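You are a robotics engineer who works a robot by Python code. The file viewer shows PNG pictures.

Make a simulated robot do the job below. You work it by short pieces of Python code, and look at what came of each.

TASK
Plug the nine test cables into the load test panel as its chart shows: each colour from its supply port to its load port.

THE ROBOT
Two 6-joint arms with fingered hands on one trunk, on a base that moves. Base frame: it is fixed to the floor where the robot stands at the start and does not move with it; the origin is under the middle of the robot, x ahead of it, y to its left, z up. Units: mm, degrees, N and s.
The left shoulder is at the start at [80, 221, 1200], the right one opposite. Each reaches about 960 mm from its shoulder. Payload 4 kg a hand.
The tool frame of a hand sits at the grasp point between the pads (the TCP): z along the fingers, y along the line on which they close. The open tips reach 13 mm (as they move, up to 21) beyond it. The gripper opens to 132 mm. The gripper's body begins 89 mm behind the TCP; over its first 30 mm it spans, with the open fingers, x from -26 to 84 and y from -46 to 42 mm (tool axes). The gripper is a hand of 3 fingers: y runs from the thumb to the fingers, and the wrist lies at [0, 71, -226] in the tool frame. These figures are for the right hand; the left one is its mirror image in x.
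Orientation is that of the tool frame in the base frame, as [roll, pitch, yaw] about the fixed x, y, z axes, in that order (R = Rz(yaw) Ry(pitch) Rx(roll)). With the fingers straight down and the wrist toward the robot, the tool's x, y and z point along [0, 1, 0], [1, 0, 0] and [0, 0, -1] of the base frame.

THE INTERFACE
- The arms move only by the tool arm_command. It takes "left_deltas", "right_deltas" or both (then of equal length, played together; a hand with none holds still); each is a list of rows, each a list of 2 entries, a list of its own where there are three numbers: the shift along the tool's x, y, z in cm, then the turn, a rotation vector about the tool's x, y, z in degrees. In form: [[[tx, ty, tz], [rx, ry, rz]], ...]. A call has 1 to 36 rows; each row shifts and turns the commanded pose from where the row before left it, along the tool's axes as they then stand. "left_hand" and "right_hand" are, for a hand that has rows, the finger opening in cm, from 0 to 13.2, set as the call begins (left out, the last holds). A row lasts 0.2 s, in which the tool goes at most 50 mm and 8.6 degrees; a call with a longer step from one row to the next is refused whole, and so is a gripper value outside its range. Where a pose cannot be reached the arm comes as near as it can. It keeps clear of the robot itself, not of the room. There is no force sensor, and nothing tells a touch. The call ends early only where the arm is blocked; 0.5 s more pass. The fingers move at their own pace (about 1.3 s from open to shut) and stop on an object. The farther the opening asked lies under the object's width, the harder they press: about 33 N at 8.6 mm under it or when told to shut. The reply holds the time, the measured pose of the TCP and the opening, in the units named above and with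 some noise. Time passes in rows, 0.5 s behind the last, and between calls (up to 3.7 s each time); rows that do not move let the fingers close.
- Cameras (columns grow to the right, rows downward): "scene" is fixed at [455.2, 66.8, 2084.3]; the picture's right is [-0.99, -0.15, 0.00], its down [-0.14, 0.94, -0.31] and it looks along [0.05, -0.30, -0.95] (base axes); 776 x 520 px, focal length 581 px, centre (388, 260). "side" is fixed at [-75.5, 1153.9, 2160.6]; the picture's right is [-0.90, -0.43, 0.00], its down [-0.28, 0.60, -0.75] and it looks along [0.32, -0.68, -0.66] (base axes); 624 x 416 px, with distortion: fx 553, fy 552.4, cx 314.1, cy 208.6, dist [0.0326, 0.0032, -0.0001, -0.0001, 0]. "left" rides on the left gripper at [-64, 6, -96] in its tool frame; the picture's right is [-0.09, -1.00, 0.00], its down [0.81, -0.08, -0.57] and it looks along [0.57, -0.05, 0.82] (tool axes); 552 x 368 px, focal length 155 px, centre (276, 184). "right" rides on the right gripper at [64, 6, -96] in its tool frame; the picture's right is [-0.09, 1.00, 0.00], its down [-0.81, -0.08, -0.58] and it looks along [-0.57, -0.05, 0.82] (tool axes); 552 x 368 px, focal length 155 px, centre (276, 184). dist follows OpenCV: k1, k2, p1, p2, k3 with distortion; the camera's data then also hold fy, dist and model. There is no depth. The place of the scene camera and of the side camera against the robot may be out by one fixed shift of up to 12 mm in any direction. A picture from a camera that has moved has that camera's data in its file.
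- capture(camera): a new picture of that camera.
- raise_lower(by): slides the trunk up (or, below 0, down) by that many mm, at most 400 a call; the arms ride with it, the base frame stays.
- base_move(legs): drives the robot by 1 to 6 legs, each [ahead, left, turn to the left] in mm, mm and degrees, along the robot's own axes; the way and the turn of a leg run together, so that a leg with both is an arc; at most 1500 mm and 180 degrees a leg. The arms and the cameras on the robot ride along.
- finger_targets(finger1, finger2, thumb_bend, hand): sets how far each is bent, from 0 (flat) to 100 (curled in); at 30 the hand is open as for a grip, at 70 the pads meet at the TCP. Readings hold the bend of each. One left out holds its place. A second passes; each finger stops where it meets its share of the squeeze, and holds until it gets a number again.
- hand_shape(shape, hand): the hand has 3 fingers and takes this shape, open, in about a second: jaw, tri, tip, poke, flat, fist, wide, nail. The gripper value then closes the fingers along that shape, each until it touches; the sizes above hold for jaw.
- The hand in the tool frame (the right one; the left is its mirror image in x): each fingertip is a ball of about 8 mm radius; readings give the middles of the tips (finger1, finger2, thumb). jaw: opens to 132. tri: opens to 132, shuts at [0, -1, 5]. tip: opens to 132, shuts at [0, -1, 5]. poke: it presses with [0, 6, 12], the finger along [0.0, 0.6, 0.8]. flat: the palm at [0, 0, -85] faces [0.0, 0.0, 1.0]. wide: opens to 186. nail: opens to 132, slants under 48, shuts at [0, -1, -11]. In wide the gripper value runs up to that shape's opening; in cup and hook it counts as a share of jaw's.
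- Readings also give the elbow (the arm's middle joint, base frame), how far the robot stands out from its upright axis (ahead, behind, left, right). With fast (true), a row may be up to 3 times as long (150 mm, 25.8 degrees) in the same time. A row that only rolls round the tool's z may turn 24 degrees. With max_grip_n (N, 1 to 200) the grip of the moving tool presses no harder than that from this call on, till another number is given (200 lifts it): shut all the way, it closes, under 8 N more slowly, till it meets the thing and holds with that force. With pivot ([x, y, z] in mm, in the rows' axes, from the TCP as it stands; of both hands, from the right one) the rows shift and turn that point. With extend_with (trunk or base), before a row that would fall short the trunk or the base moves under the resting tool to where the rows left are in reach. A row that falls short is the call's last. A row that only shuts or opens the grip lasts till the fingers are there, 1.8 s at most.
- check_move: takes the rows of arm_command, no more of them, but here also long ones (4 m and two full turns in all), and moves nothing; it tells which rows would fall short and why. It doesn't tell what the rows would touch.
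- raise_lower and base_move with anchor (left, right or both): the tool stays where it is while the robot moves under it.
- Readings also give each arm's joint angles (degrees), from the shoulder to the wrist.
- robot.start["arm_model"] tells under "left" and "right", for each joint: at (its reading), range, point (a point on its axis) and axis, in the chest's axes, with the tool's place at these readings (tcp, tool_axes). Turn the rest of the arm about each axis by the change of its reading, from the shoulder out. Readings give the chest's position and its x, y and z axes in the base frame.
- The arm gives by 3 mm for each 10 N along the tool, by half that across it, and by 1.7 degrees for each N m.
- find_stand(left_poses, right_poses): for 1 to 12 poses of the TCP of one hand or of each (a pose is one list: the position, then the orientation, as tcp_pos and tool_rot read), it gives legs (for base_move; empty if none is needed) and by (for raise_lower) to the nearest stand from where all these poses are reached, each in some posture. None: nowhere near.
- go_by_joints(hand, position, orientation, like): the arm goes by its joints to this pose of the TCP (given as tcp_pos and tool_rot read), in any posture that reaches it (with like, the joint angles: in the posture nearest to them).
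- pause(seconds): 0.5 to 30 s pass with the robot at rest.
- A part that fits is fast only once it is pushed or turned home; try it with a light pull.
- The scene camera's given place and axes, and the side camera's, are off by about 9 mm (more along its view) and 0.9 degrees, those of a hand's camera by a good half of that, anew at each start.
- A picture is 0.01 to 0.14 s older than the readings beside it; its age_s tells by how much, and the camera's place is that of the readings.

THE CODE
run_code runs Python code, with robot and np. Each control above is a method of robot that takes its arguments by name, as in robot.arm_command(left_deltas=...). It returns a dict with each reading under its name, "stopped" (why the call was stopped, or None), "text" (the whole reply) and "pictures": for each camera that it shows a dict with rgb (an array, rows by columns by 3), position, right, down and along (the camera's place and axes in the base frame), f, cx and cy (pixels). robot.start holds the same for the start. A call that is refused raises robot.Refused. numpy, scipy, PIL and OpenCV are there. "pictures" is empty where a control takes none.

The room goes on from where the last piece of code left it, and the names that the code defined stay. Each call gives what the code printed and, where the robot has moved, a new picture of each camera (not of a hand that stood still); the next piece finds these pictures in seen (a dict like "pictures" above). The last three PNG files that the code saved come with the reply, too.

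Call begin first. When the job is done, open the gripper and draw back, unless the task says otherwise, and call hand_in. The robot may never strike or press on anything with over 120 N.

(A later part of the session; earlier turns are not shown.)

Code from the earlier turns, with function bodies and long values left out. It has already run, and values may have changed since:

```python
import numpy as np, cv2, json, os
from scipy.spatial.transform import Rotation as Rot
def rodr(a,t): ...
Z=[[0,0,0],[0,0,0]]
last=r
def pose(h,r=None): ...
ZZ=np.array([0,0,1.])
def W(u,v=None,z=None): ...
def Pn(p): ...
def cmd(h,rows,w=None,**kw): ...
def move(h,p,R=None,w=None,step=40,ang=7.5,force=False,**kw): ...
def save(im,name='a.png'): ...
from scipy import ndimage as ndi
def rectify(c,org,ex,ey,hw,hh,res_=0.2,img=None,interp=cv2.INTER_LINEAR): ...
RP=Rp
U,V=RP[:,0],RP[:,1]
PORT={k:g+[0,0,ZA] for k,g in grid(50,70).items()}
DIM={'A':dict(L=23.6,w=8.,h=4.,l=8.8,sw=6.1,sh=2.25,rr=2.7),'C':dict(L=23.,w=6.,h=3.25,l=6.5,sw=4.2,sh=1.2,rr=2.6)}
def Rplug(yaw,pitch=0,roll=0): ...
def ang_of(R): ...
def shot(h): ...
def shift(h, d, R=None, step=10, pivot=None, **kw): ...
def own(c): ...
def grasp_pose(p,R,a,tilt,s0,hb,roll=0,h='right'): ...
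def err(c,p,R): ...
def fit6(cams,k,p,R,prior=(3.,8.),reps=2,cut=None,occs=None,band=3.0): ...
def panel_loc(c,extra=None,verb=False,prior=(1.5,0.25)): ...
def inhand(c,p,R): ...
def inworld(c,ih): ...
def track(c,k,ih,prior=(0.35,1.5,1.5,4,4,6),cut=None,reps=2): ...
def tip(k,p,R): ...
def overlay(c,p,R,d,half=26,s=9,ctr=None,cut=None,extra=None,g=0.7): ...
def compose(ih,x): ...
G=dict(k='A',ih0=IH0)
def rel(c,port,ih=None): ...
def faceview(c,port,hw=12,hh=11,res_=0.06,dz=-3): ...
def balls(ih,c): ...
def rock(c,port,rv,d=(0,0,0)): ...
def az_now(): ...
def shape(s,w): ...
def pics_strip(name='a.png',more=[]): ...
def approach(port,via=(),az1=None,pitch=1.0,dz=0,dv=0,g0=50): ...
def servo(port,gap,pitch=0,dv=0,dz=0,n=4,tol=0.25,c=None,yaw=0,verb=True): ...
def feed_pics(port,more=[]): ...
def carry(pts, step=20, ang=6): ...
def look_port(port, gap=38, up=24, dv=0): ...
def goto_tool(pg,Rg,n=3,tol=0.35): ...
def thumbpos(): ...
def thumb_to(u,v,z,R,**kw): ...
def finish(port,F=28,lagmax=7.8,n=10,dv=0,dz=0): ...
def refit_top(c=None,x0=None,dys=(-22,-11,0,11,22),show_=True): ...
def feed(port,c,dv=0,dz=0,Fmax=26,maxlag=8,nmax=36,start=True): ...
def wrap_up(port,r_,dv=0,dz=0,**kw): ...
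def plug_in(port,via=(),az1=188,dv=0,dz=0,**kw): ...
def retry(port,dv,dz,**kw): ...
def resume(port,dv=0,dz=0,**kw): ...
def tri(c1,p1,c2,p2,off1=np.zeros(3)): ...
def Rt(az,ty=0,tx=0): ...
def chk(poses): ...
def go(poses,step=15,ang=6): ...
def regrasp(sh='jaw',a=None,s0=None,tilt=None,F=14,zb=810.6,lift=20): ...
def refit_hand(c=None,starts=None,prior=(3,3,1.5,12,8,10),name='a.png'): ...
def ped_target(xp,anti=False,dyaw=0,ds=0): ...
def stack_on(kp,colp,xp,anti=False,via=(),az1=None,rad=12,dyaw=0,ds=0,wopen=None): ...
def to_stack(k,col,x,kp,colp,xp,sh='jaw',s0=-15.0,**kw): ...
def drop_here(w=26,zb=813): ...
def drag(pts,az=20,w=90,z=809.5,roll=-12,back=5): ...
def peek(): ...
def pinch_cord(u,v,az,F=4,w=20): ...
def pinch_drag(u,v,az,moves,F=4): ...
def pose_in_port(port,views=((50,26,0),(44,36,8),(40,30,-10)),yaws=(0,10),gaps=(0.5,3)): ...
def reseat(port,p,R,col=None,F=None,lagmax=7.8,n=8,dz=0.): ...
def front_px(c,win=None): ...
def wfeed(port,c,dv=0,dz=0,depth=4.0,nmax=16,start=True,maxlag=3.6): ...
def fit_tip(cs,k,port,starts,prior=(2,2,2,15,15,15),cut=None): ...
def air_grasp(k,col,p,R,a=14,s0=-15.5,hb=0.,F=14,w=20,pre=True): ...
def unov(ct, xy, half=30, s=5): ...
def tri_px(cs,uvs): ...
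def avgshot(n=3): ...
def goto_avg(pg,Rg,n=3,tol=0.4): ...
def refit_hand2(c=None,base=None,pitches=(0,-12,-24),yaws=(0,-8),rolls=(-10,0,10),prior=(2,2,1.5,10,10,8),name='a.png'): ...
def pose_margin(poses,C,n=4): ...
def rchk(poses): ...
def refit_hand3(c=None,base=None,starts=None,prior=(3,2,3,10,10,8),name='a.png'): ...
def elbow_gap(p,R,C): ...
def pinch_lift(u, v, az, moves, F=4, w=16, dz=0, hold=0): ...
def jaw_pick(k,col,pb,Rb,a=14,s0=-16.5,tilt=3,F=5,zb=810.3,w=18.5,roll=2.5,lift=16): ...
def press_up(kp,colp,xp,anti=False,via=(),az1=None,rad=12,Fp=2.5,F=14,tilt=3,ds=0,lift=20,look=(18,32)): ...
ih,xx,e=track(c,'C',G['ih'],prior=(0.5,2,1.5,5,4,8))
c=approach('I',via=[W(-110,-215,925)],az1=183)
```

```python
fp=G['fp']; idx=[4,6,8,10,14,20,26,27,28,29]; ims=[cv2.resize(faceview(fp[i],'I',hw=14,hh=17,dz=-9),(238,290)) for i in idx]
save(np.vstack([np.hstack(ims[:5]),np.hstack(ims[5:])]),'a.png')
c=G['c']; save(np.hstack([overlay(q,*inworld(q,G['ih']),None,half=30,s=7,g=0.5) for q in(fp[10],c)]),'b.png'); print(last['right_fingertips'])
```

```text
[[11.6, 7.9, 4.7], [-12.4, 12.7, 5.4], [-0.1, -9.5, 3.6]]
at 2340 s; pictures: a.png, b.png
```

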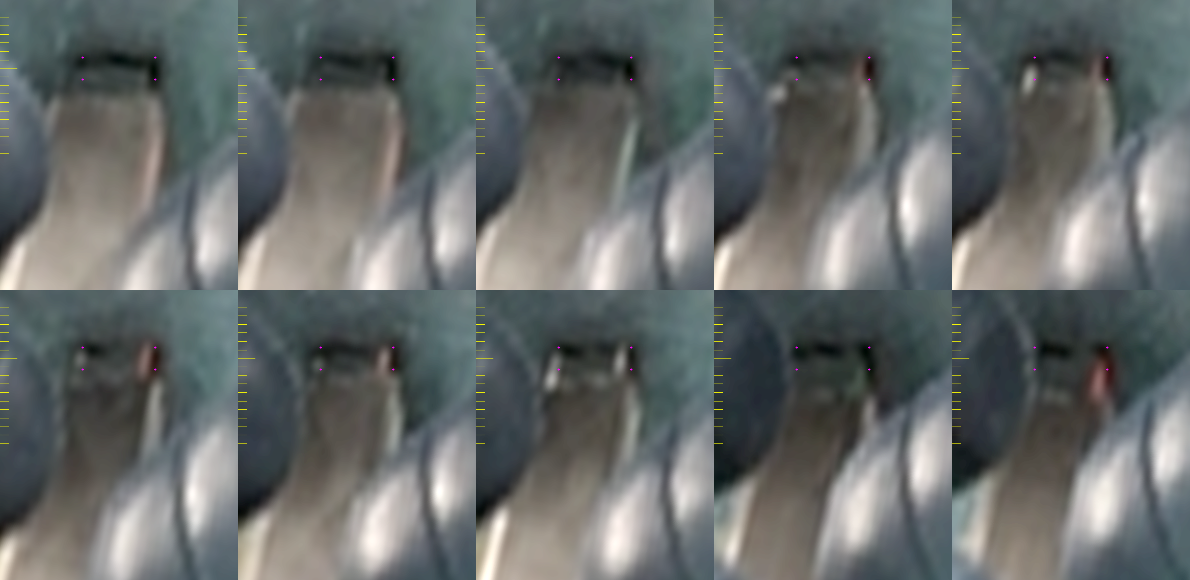

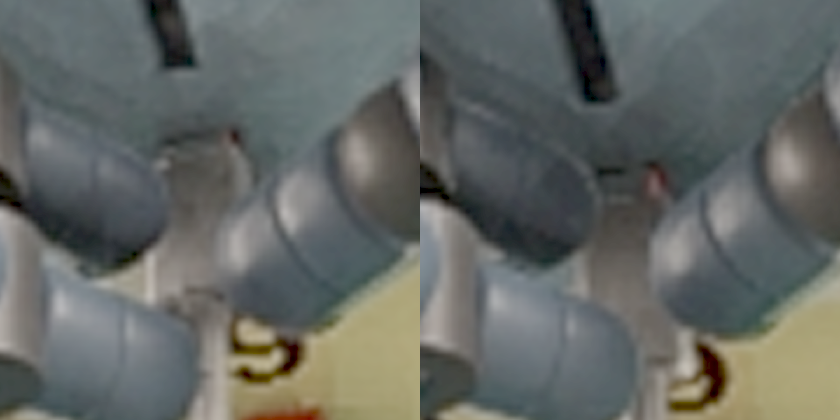

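```python
cmd('right',[Z],max_grip_n=12); shift('right',-U*5,step=3); shift('right',-U*14,step=5); c=panel_loc(shot('right')); print(last['right_grip_width'],last['right_fingertips'])
G['ih0']=G['ih']; ih=refit_hand3(c,starts=[(dx,0,dz,rl,pt,0) for dx,dz in((-7,0),(-4,-3)) for rl in(0,10) for pt in(0,-15)],prior=(3,2,3,10,12,8))
```

```text
0.2 [[12.3, 3.5, 4.7], [-12.1, 5.0, 5.1], [-0.3, -5.2, 3.8]]
0.794 [-2.28 -0.83 -0.14] [12.08 -5.48  1.07]
0.795 [-5.94 -1.94  1.16] [ 9.63 -3.06  0.64]
0.835 [-4.45  0.03  0.36] [  1.31 -17.04  -1.57]
0.849 [-3.39 -0.75  1.05] [ 11.32 -15.63  -0.3 ]
0.854 [-5.71 -1.99  1.05] [-1.3  -5.19  2.02]
balls [-32.36   3.01   4.46  -8.06   5.73   4.42 -19.35  -5.04   5.6 ] world [ 0.65  6.48 11.99]
at 2342 s; pictures: scene, right, side, a.png
```

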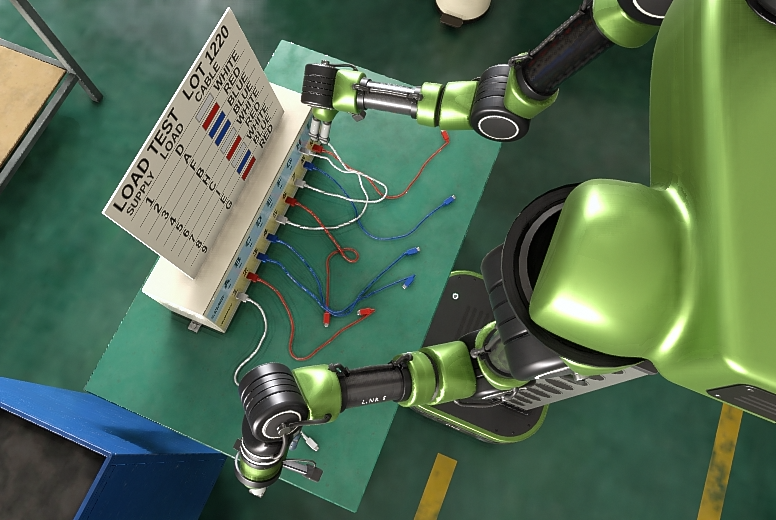

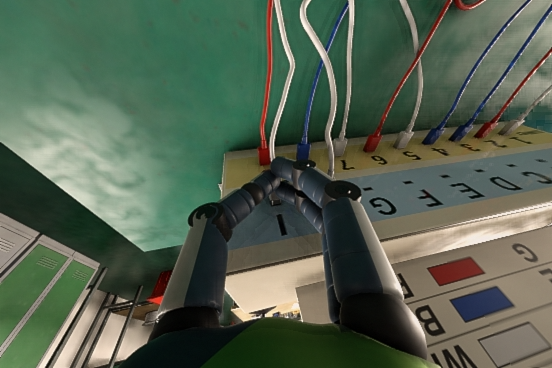

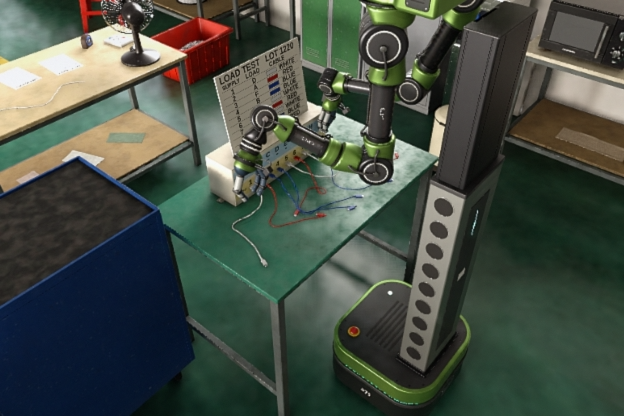

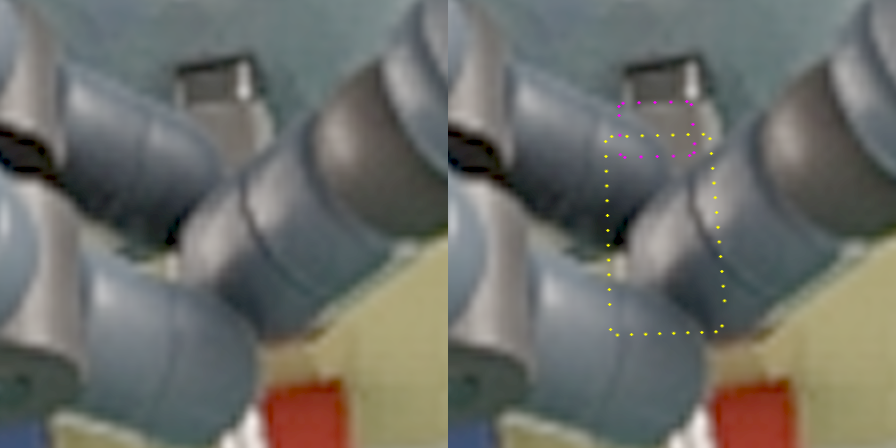

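```python
shift('right',-U*10+ZZ*15,step=6); cmd('right',[Z],w=30,max_grip_n=30)
def prop_views(port,views=((50,26,0),(44,36,10),(40,30,-14),(60,18,-6))): return [look_port(port,*v) for v in views]
cs=prop_views('I')
p,R=fit_tip(cs,'C','I',[(yw,pt,0) for yw in(-8,8) for pt in(10,25,40)],prior=(1,1,1,15,15,15))
save(np.vstack([np.hstack([overlay(q,p,R,d,half=24,s=6) for q in cs]) for d in (None,DIM['C'])]),'a.png')
```

```text
0.72 [ 0.91  0.72 -0.62] [-0.9  23.17 -3.19]
0.72 [ 2.27  1.02 -1.8 ] [-0.41 26.74 -1.67]
0.74 [-0.36  0.66  0.81] [-1.18 21.34 -2.88]
0.82 [ 0.5   0.13 -0.11] [ 6.99 12.96 -2.66]
at 2348 s; pictures: scene, right, side, a.png
```

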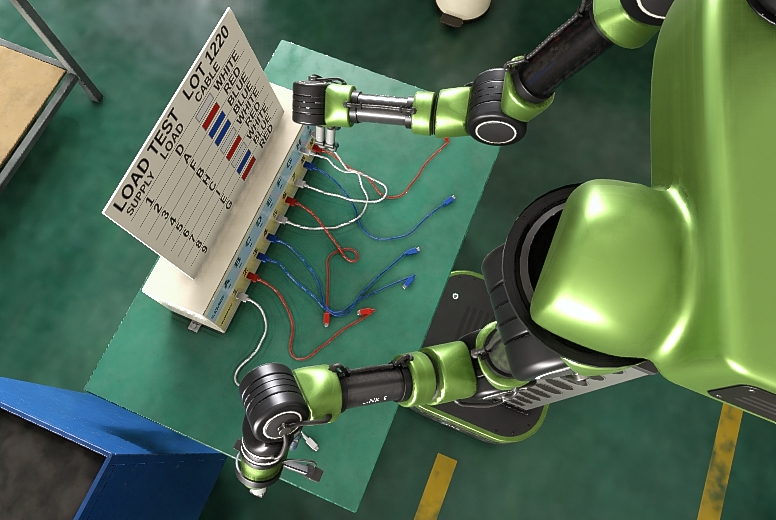

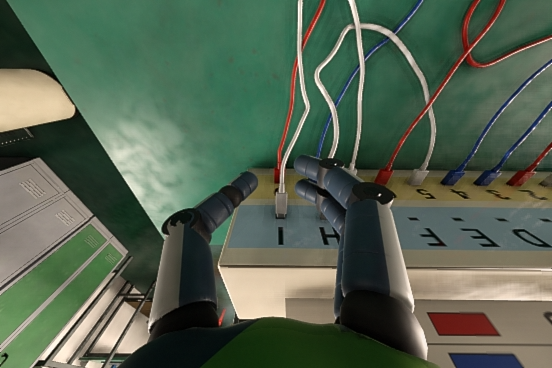

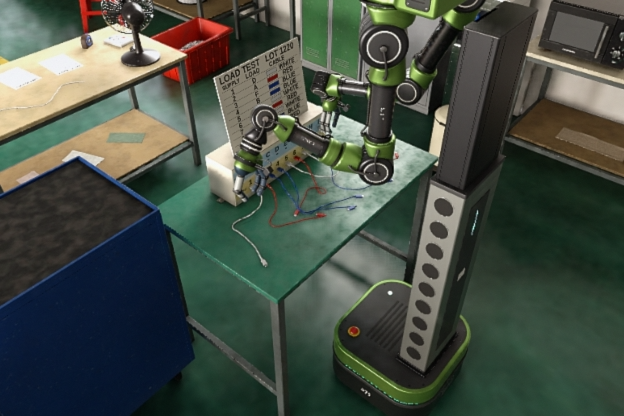

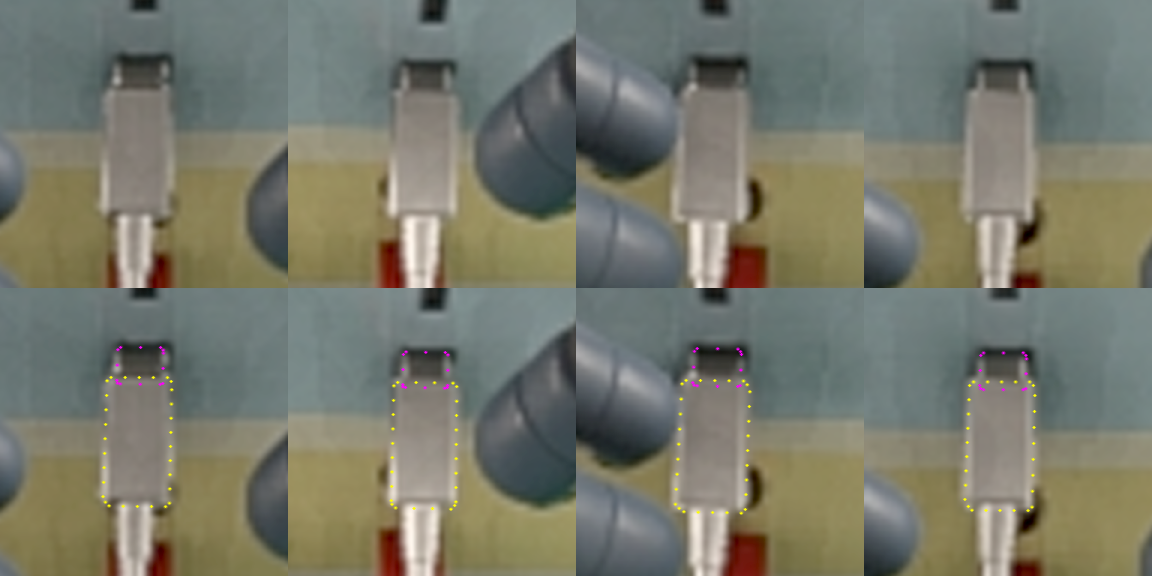

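```python
def prop_refine(port,p,R,cs,offs=([-10,0,45],[-24,12,32],[0,-14,32],[-3,0,22])):
    pg,Rg=grasp_pose(p,R,14,3,-15,0,0); cs2=[]
    for i,off in enumerate(offs):
        go([(pg+R@off,Rg@rodr([0,1,0],np.radians(16 if i==1 else 0)))]); cs2.append(panel_loc(shot('right')))
    allc=cs+cs2; p1,R1,x,e=fit6(allc,'C',p,R,prior=(2,2,2,20,20,20),occs=[own(q) for q in allc],reps=3)
    print('%.2f'%e,Pn(tip('C',p1,R1))-PORT[port],ang_of(R1))
    save(np.vstack([np.hstack([overlay(q,p1,R1,d,half=24,s=6) for q in cs2]) for d in (None,DIM['C'])]),'a.png'); return p1,R1
R=Rplug(-1,23,-3); p=W(PORT['I']+[0.4,0.7,0])-R@[6.5,0,0]
p1,R1=prop_refine('I',p,R,cs)
```

```text
0.75 [ 0.59  0.94 -0.15] [-0.78 23.99 -0.62]
at 2353 s; pictures: scene, right, side, a.png
```

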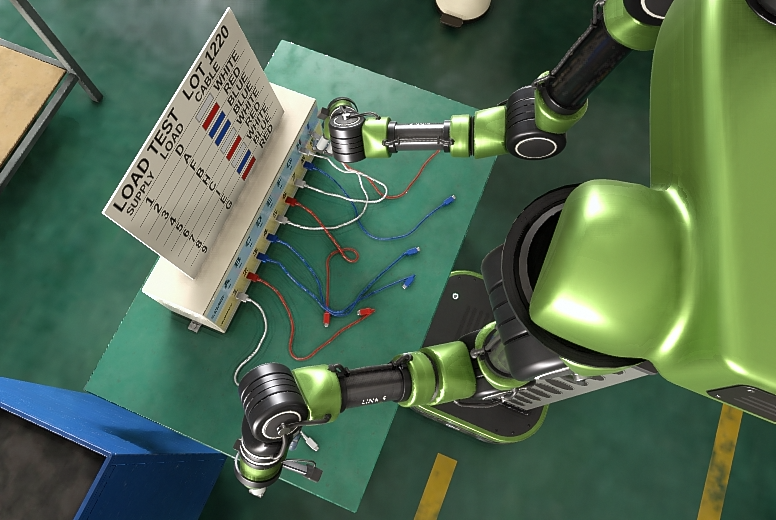

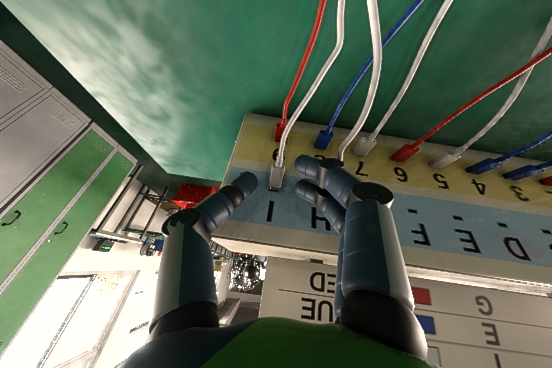

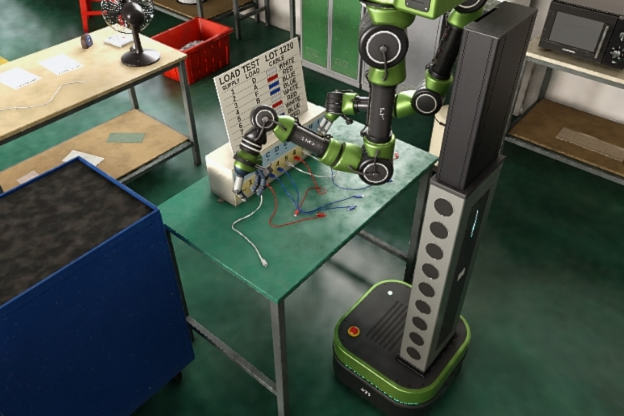

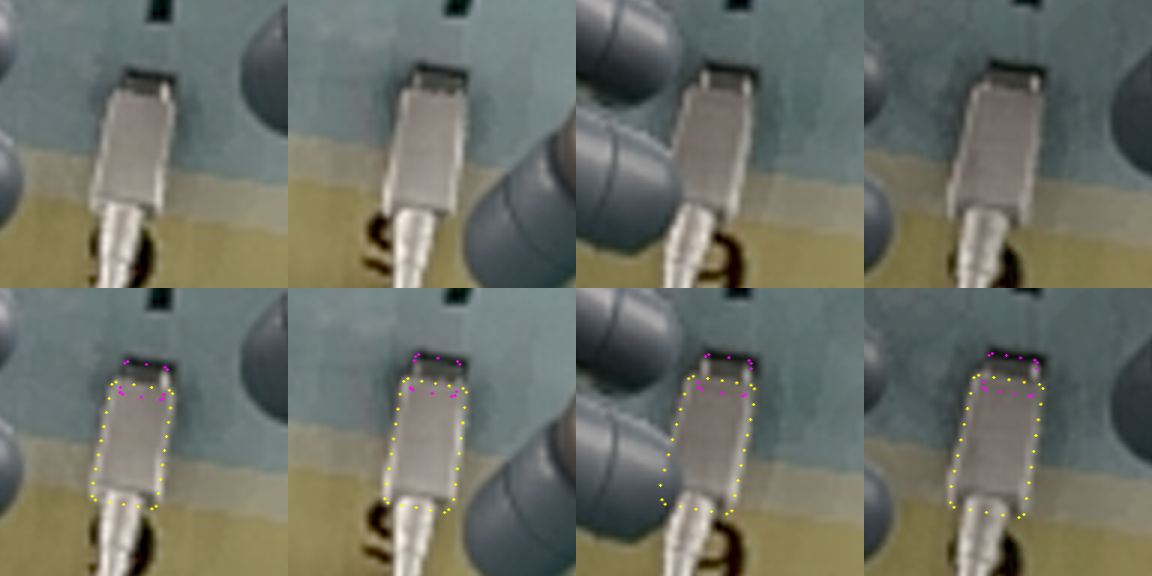

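```python
def air_grasp(k,col,p,R,a=11,s0=-15.5,hb=-0.3,dy=-1.8,F=14,w=20,pre=True):
    pg,Rg=grasp_pose(p+R@[0,dy,0],R,a,3,s0,hb,0)
    shape('jaw',w)
    if pre: move('right',pg+R@[0,0,13],Rg,step=10); c=goto_tool(pg+R@[0,0,12],Rg,1)
    c=goto_tool(pg,Rg,n=4); e_=err(c,pg,Rg)
    p2,R2,x,e=fit6([c],k,p,R,prior=(0.3,1,0.3,2,2,2),occs=[own(c)],reps=2); print('err',e_,'moved',x,round(e,2))
    ih0=inhand(c,p2,R2); cmd('right',[Z,Z],w=0,max_grip_n=5); cmd('right',[Z,Z],max_grip_n=F); c2=panel_loc(shot('right'))
    G.clear(); G.update(k=k,col=col,ih0=ih0,front=False); ih,xx,e=track(c2,k,ih0,prior=(0.7,2,1.5,5,4,8)); G['ih']=G['fit']=ih; G['pics']=[c,c2,c2]; G['c']=c2
    print('w',last['right_grip_width'],'fit',xx,round(e,2),'balls',balls(ih,c2).ravel())
air_grasp('C','w',p1,R1); pics_strip(); print(rel(G['c'],'I'))
```

```text
err [ 0.08 -0.06  0.06  0.18  0.03 -0.08] moved [-0.06  0.11 -0.13  0.33 -0.7  -0.56] 0.73
w 5.3 fit [-0.09  0.11 -0.49  0.06 -0.9   1.66] 0.91 balls [-34.85   6.31  -0.8  -10.75  10.66  -0.15 -19.53 -13.97   1.17]
[ 0.51  0.76 -0.25  0.33 25.66 -0.58]
at 2360 s; pictures: scene, right, side, a.png
```

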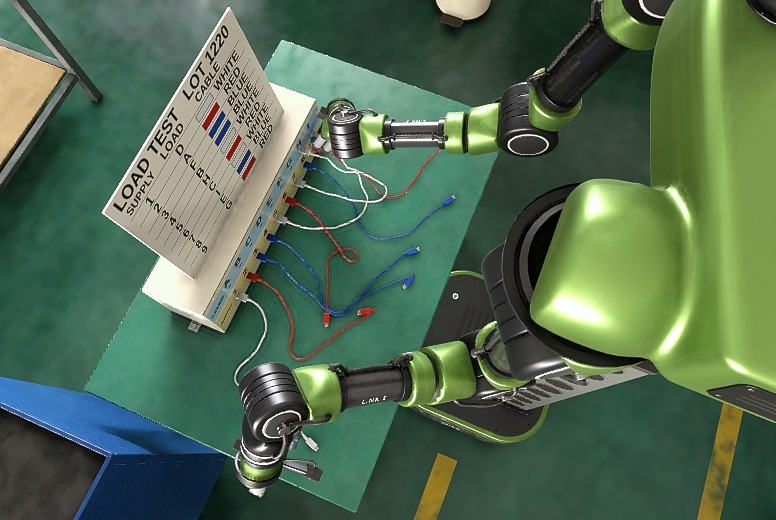

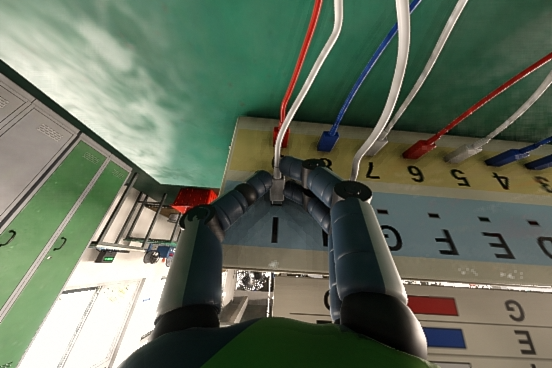

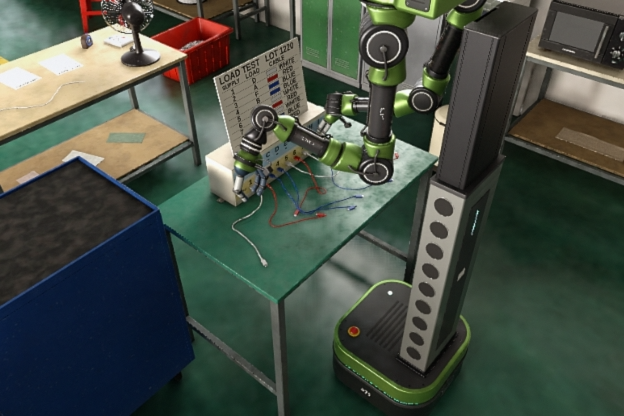

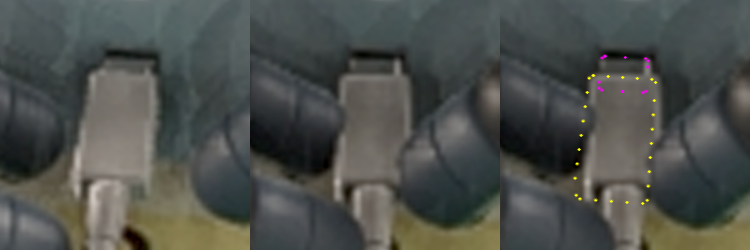

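```python
def level(port,c,u0=None,dv=0.3,dz=0.1,pitch=1.0,stepdeg=4.5):
    r_=rel(c,port); u0=r_[0]-0.3 if u0 is None else u0; m=int(np.ceil(np.abs(r_[3:]-[0,pitch,0]).max()/stepdeg)); fp=[c]; log=[]
    for i in range(m+1):
        f=1/max(m-i,1); p,R=inworld(c,G['ih']); rv=np.degrees(Rot.from_matrix(RP.T@Rplug(0,pitch)@R.T@RP).as_rotvec())*f
        e=r_[:3]-[u0,dv,dz]; rock(c,port,rv,np.clip(-0.6*e,-.6,.6)); c=panel_loc(shot('right')); r_=rel(c,port); fp.append(c); log.append('[%.1f %.1f %.1f p%.0f]'%(*r_[:3],r_[4]))
    print(' '.join(log)); G['c']=c; G['lp']=fp; return c
c=level('I',G['c'])
ih,x,e=track(c,'C',G['ih'],prior=(0.5,1,1,3,3,4)); print(x,e,rel(c,'I',ih))
fp=G['lp']; save(np.hstack([cv2.resize(faceview(q,'I',hw=14,hh=17,dz=-9),(238,290)) for q in (fp[0],fp[2],fp[4],fp[-2],fp[-1])]),'a.png')
```

```text
[0.1 1.1 -0.2 p22] [-0.1 0.7 0.1 p17] [-0.0 0.7 0.0 p14] [0.3 0.4 0.0 p9] [0.2 -0.4 0.2 p5] [0.6 -0.3 0.6 p1] [0.6 -0.1 0.4 p1]
[-0.01 -0.36  0.15 -0.12  1.94  4.25] 0.9249688258970977 [ 0.55  0.79  0.03  4.26 -0.9  -0.12]
at 2369 s; pictures: scene, right, side, a.png
```

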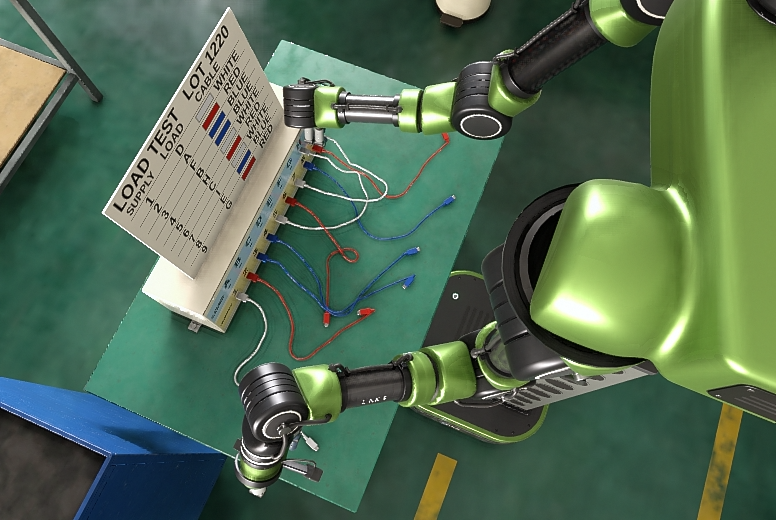

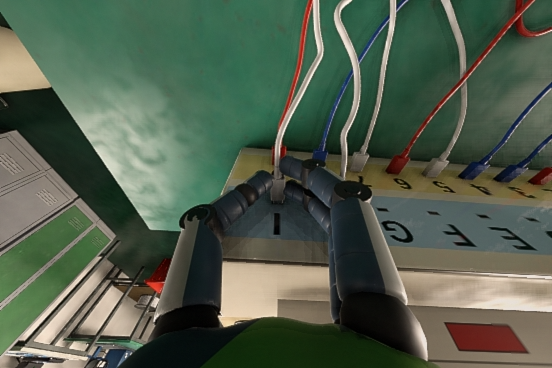

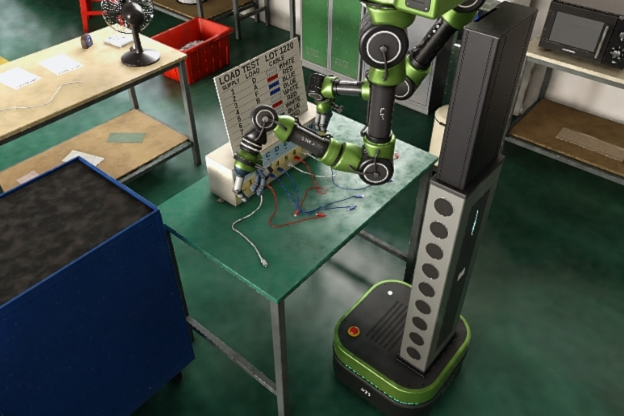

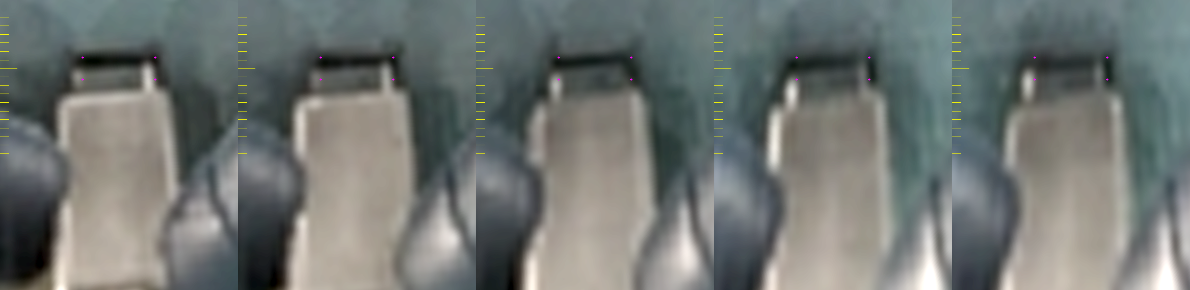

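```python
def face_prof(c,port):
    im,X,Y,_=rectify(c,W(PORT[port]+[0,0.8,-2]),-V,-ZZ,3.0,7,0.1,img=c['rgb'].astype(np.float32),interp=cv2.INTER_CUBIC); return -2-Y[:,0],im.mean(1)
for q in (G['lp'][0],c):
    z,pr=face_prof(q,'I'); print(np.c_[z,pr,100*np.log(pr[:,0]/pr[:,1])][::5].round(0 if False else 1).tolist())
print(Pn(c['position'])-PORT['I'],last['right_fingertips'],last['right_bend'])
```

```text
[[5.0, 40.0, 50.4, 49.8, -23.1], [4.5, 39.2, 49.0, 48.7, -22.2], [4.0, 39.0, 47.5, 47.4, -19.8], [3.5, 39.3, 46.6, 46.4, -16.9], [3.0, 40.1, 46.0, 45.3, -13.8], [2.5, 37.0, 41.5, 40.3, -11.4], [2.0, 25.1, 28.0, 26.8, -10.8], [1.5, 11.2, 13.1, 11.9, -15.3], [1.0, 2.8, 4.3, 2.7, -42.2], [0.5, 6.6, 8.1, 6.2, -20.2], [0.0, 22.2, 23.8, 21.6, -7.0], [-0.5, 36.4, 38.1, 35.5, -4.6], [-1.0, 37.6, 39.3, 36.7, -4.3], [-1.5, 34.9, 36.0, 33.3, -3.3], [-2.0, 32.7, 33.2, 30.2, -1.7], [-2.5, 41.8, 41.4, 37.9, 1.0], [-3.0, 65.8, 64.3, 60.3, 2.3], [-3.5, 83.8, 81.1, 76.7, 3.3], [-4.0, 80.3, 76.6, 72.1, 4.8], [-4.5, 71.1, 66.6, 62.1, 6.5], [-5.0, 68.3, 63.5, 58.8, 7.2], [-5.5, 68.1, 63.3, 58.3, 7.3], [-6.0, 68.8, 64.1, 58.7, 7.0], [-6.5, 69.3, 64.9, 59.2, 6.6], [-7.0, 68.5, 64.2, 58.5, 6.6], [-7.5, 67.5, 63.3, 57.7, 6.5], [-8.0, 67.4, 63.2, 57.6, 6.4], [-8.5, 66.8, 62.6, 57.0, 6.4], [-9.0, 64.9, 60.6, 55.1, 6.8]]
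[[5.0, 31.3, 38.8, 40.2, -21.4], [4.5, 30.1, 37.4, 38.6, -21.8], [4.0, 29.2, 36.0, 37.1, -20.9], [3.5, 29.4, 35.6, 36.5, -19.3], [3.0, 28.5, 33.9, 34.5, -17.4], [2.5, 26.5, 30.9, 31.5, -15.4], [2.0, 23.6, 27.1, 27.7, -13.8], [1.5, 18.8, 21.5, 21.9, -13.6], [1.0, 13.8, 16.3, 16.4, -16.5], [0.5, 11.6, 14.0, 13.8, -19.0], [0.0, 14.2, 16.6, 16.2, -15.3], [-0.5, 19.5, 21.8, 21.4, -10.9], [-1.0, 23.5, 25.5, 25.0, -8.2], [-1.5, 23.7, 25.6, 25.2, -7.7], [-2.0, 24.1, 25.9, 25.3, -7.0], [-2.5, 27.9, 29.4, 28.4, -5.2], [-3.0, 32.3, 33.5, 32.0, -3.8], [-3.5, 37.2, 37.9, 35.8, -2.0], [-4.0, 41.8, 41.8, 39.1, 0.1], [-4.5, 45.4, 44.6, 41.7, 1.7], [-5.0, 48.7, 47.1, 43.9, 3.2], [-5.5, 49.8, 47.7, 44.1, 4.3], [-6.0, 49.2, 46.7, 43.0, 5.1], [-6.5, 49.0, 46.3, 42.4, 5.7], [-7.0, 49.6, 46.8, 42.7, 5.7], [-7.5, 50.3, 47.7, 43.5, 5.4], [-8.0, 51.0, 48.5, 44.3, 5.0], [-8.5, 51.3, 48.9, 44.7, 4.7], [-9.0, 51.6, 49.4, 45.1, 4.4]]
[-101.3    -6.39  103.12] [[11.9, 11.5, 5.3], [-12.6, 11.7, 5.2], [0.2, -11.1, 3.8]] [68.0, 67.0, 68.0]
at 2369 s; pictures: none, as the robot has not moved
```

```python
def band_z(c,port,dvv=0.8):
    # where the body's colour begins, as seen on the face
    z,pr=face_prof(c,port); pr=pr+3; col=G['col']; s=np.log(pr[:,0]/pr[:,1]) if col!='b' else np.log(pr[:,2]/pr[:,1]); s=ndi.gaussian_filter1d(s,3)
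    hi=np.median(s[-15:]); lo=np.median(s[:8]); th=lo+(0.72 if col=='w' else 0.5)*(hi-lo); i=len(s)-1
    while i>0 and s[i]>th: i-=1
    return z[i]
def gap2(c,port):
    zf=band_z(c,port); a=Pn(c['position'])-PORT[port]; return a[0]*(3.0-zf)/(zf-a[2])
def nudge(port,c,steps,dv=0.5,dz=0.,maxlag=3.6):
    r_=rel(c,port); log=[]
    for rv in steps:
        lag=G['ucmd']-r_[0]; e=r_[1:3]-[dv,dz]; lat=-np.where(np.abs(e)>0.25,np.clip(0.6*e,-.5,.5),0); du=float(np.clip(maxlag-lag,0,0.9))
        rock(c,port,rv,(du,*lat)); G['ucmd']+=du; c=panel_loc(shot('right')); G['fp'].append(c); r_=rel(c,port); log.append('[%.1f %.1f %.1f g%.1f L%.1f]'%(*r_[:3],gap2(c,port),G['ucmd']-r_[0]))
    print(' '.join(log),'w',last['right_grip_width']); G['c']=c; return c
def frames(port,fp,name='a.png'):
    ims=[cv2.resize(faceview(q,port,hw=12,hh=13,dz=-5),(200,217)) for q in fp]
    while len(ims)%6: ims.append(ims[0]*0)
    save(np.vstack([np.hstack(ims[i:i+6]) for i in range(0,len(ims),6)]),name)
ih,x,e=track(c,'C',G['ih'],prior=(0.3,1,0.5,3,1.5,4)); G['ih']=G['fit']=ih; print(gap2(c,'I'))
c=level('I',c,u0=0.3,dv=0.5,dz=0.1); G['ucmd']=rel(c,'I')[0]; G['fp']=[c]
O3=(0,0,0); c=nudge('I',c,[O3,O3,O3,(2.5,0,0),(-2.5,0,0)]); frames('I',G['fp'])
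```

```text
5.996863939362367
[0.0 1.1 -0.3 p0] [0.2 1.0 0.0 p1] [0.4 1.0 0.2 p1]
[0.8 1.0 -0.2 g6.3 L0.5] [0.9 1.0 -0.2 g6.0 L1.3] [1.3 0.7 -0.2 g6.2 L1.8] [1.8 0.2 -0.5 g6.5 L2.2] [2.7 0.1 -0.5 g6.1 L2.2] w 5.9
at 2384 s; pictures: scene, right, side, a.png
```

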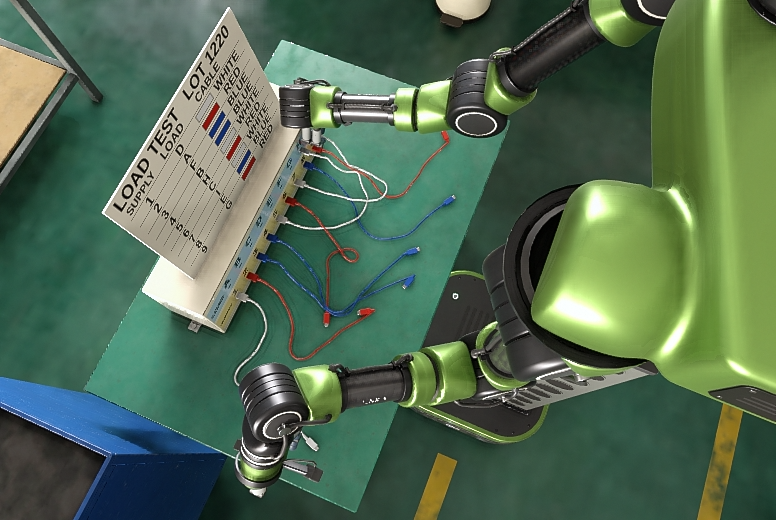

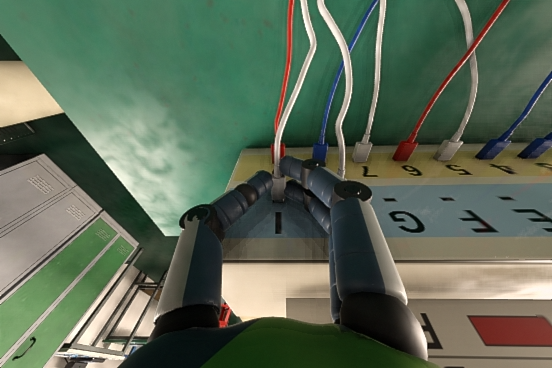

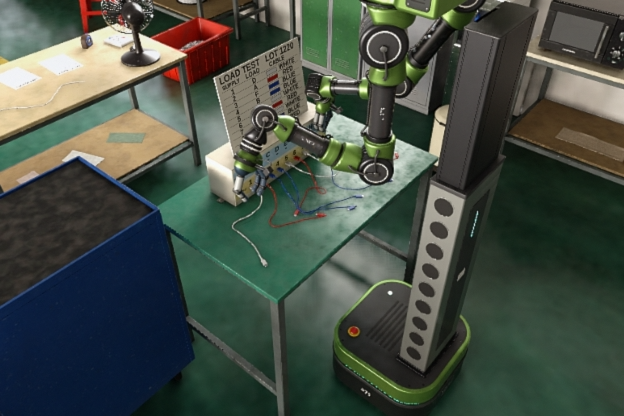

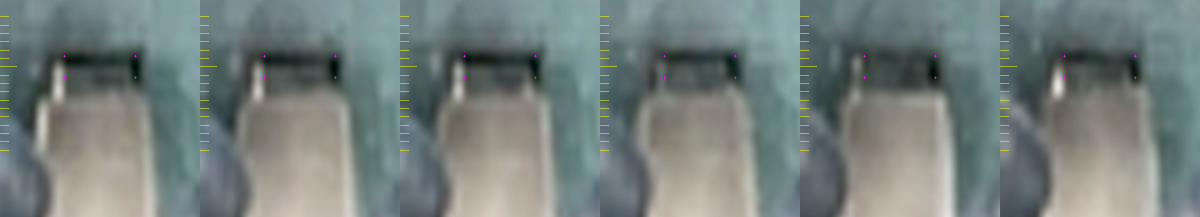

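```python
shift('right',-U*(G['ucmd']+5),step=3); c=panel_loc(shot('right'))
ih,x,e=track(c,'C',G['ih'],prior=(0.7,1,0.5,3,2,4)); print(x,e,rel(c,'I',ih),last['right_grip_width']); G['ih']=G['fit']=ih
fp=[c]
for gap,dv,dz in((3,0,0.3),(1.8,0,0.3),(1.0,0,0.3)):
    c=servo('I',gap,1.0,dv,dz,c=c,tol=0.25,n=4); fp.append(c)
frames('I',fp); save(np.hstack([overlay(fp[1],*inworld(fp[1],G['ih']),d,half=24,s=9) for d in(None,DIM['C'])]),'b.png')
```

```text
[-0.1   0.11 -0.15 -1.39 -0.46  1.54] 0.7031540344630102 [-5.55  1.1   0.21  1.48  1.77 -0.91] 5.9
  servo [-2.63 -0.16  0.34 -0.    0.9  -0.2 ]
  servo [-2.06  0.15  0.54 -0.01  0.87 -0.2 ]
  servo [-1.16  0.02  0.29 -0.01  0.85 -0.21]
at 2389 s; pictures: scene, right, side, a.png, b.png
```

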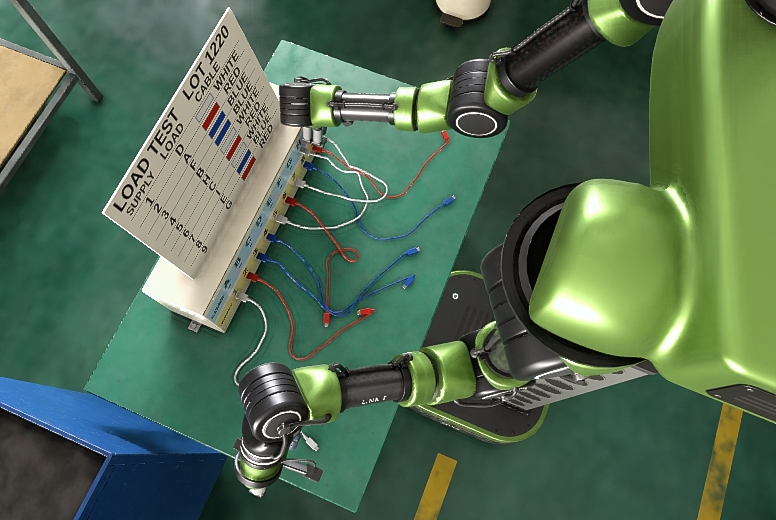

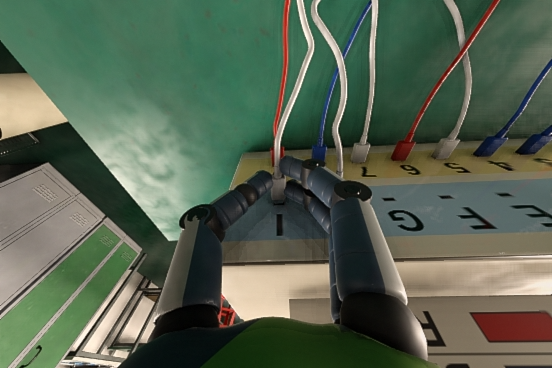

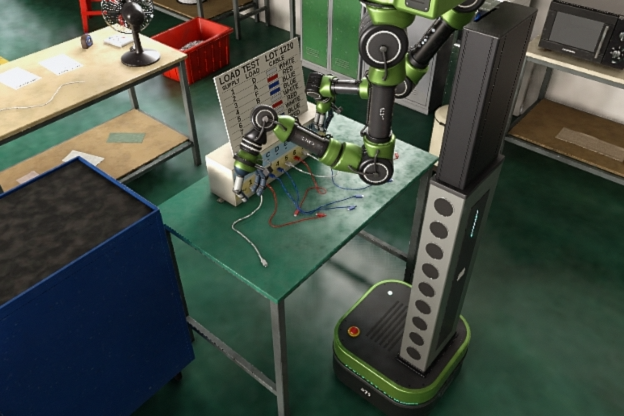

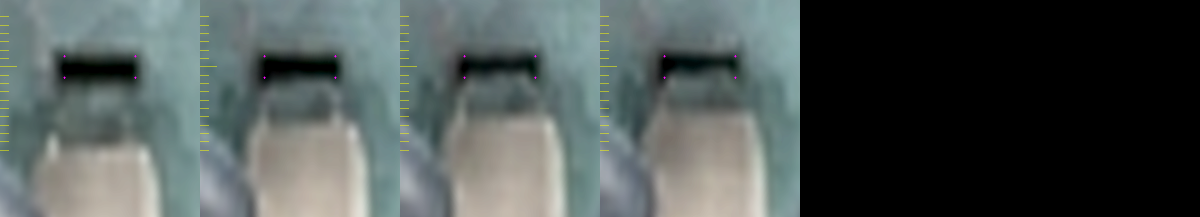

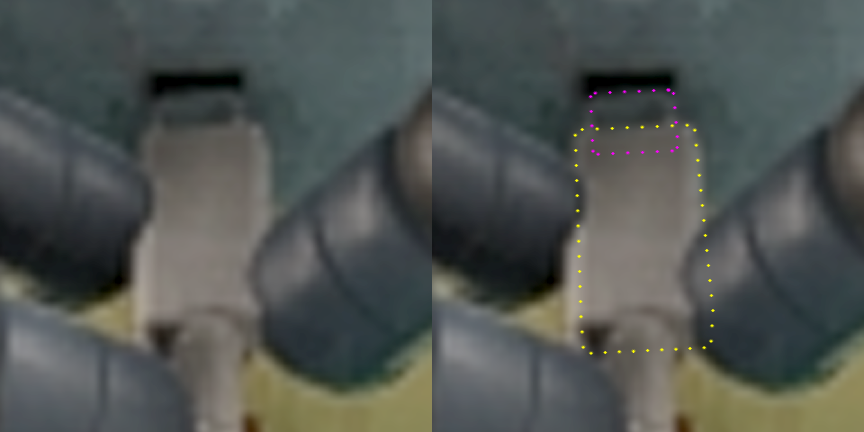

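```python
G['ih']=G['fit']=compose(G['ih'],np.array([0,0.7,0,1.0,0,-4.5]))
shift('right',-U*2); c=servo('I',2.5,1.0,0,0.3,tol=0.25,n=5)
save(np.hstack([overlay(c,*inworld(c,G['ih']),d,half=24,s=9) for d in(None,DIM['C'])]+[cv2.resize(faceview(c,'I',hw=12,hh=13,dz=-5),(400,432))]),'b.png')
```

```text
servo [-2.73 -0.06  0.19  0.07  1.09 -0.14]
at 2392 s; pictures: scene, right, side, b.png
```

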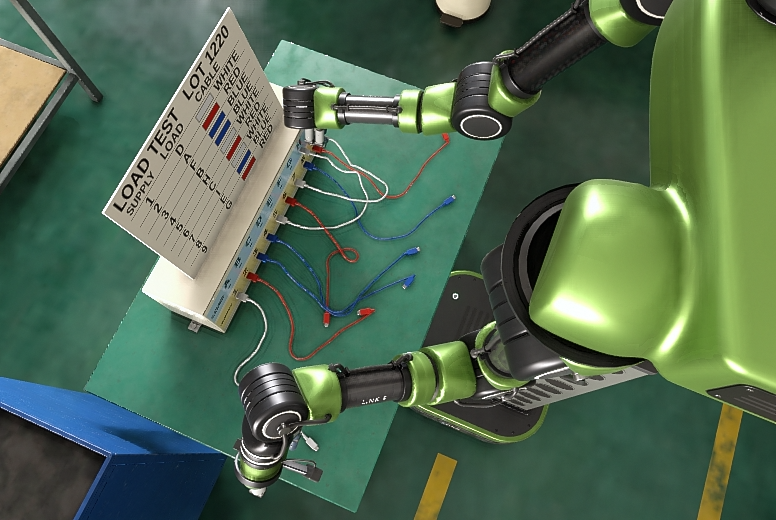

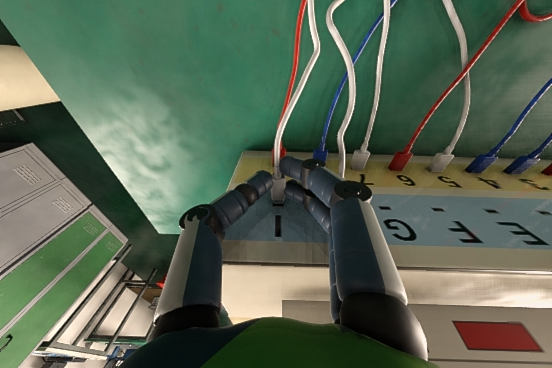

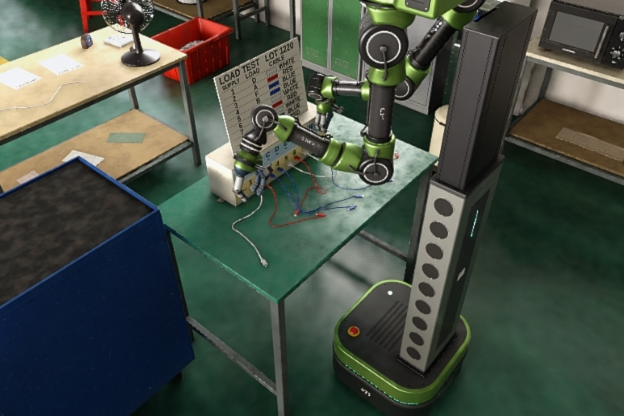

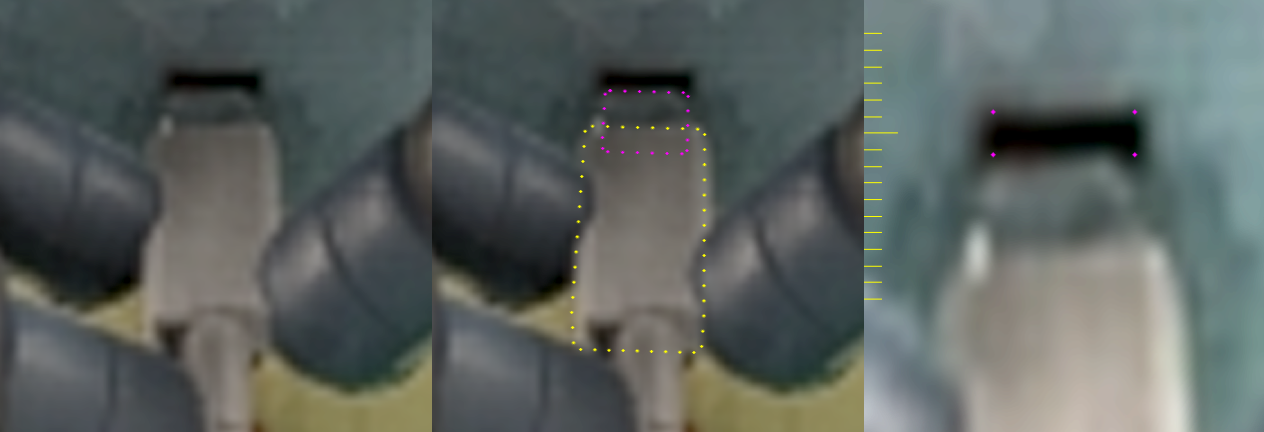

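```python
G['ucmd']=rel(c,'I')[0]; G['fp']=[c]; G['pitch']=1.0
c=nudge('I',c,[O3]*6+[(2.5,0,0),(-2.5,0,0)],dv=0,dz=0.4,maxlag=3.0); frames('I',G['fp'])
```

```text
[-2.4 -0.6 0.3 g9.3 L0.6] [-1.4 -0.4 0.4 g8.4 L0.5] [-0.9 -0.2 0.6 g7.9 L0.9] [-0.3 0.2 0.8 g8.0 L1.2] [0.3 0.1 0.1 g7.9 L1.5] [0.7 0.1 0.2 g6.8 L1.9] [1.6 0.2 -0.2 g6.1 L2.0] [2.1 0.1 0.4 g6.2 L2.4] w 6.0
at 2398 s; pictures: scene, right, side, a.png
```

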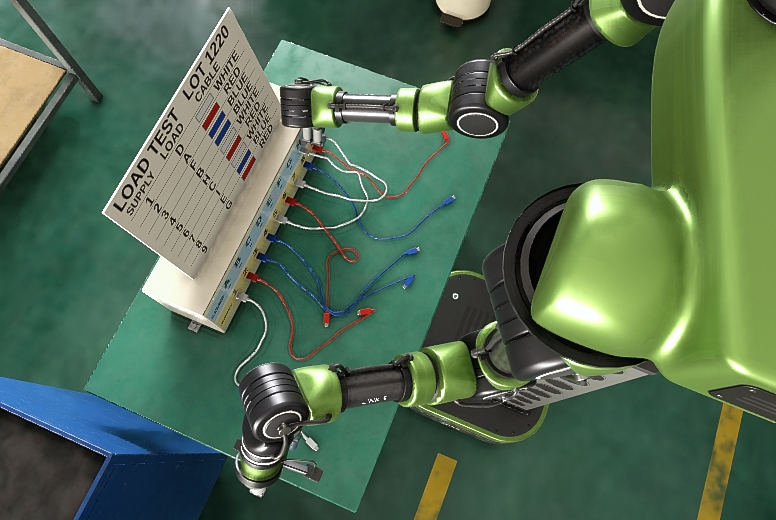

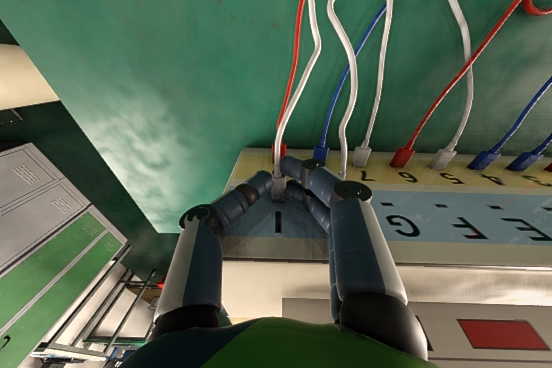

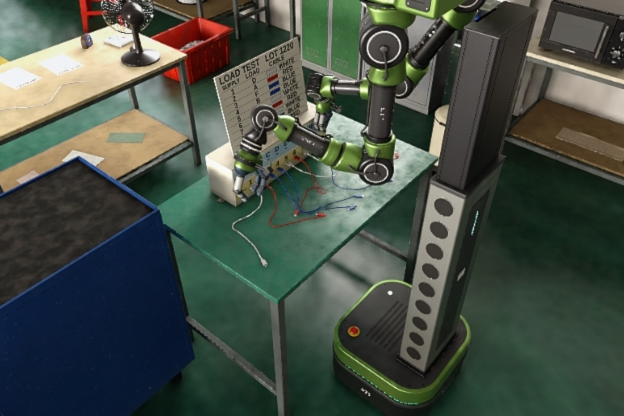

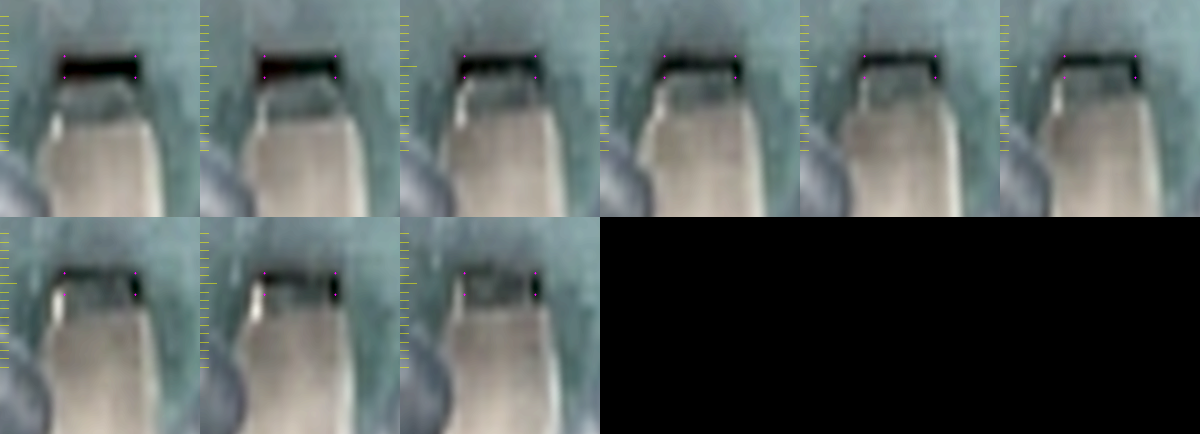

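```python
G['fp']=[c]; c=nudge('I',c,[(2,0,0),O3,(0,0,2),(0,0,-2),(-2,0,0)],dv=0.1,dz=0.3,maxlag=4.0); frames('I',G['fp'])
```

```text
[2.7 -0.2 0.0 g7.0 L2.6] [2.9 -0.0 -0.3 g5.6 L3.4] [3.7 0.0 -0.1 g5.3 L3.2] [3.8 -0.3 0.2 g4.8 L3.8] [4.0 -0.4 0.5 g3.5 L3.8] w 6.0
at 2405 s; pictures: scene, side, a.png
```

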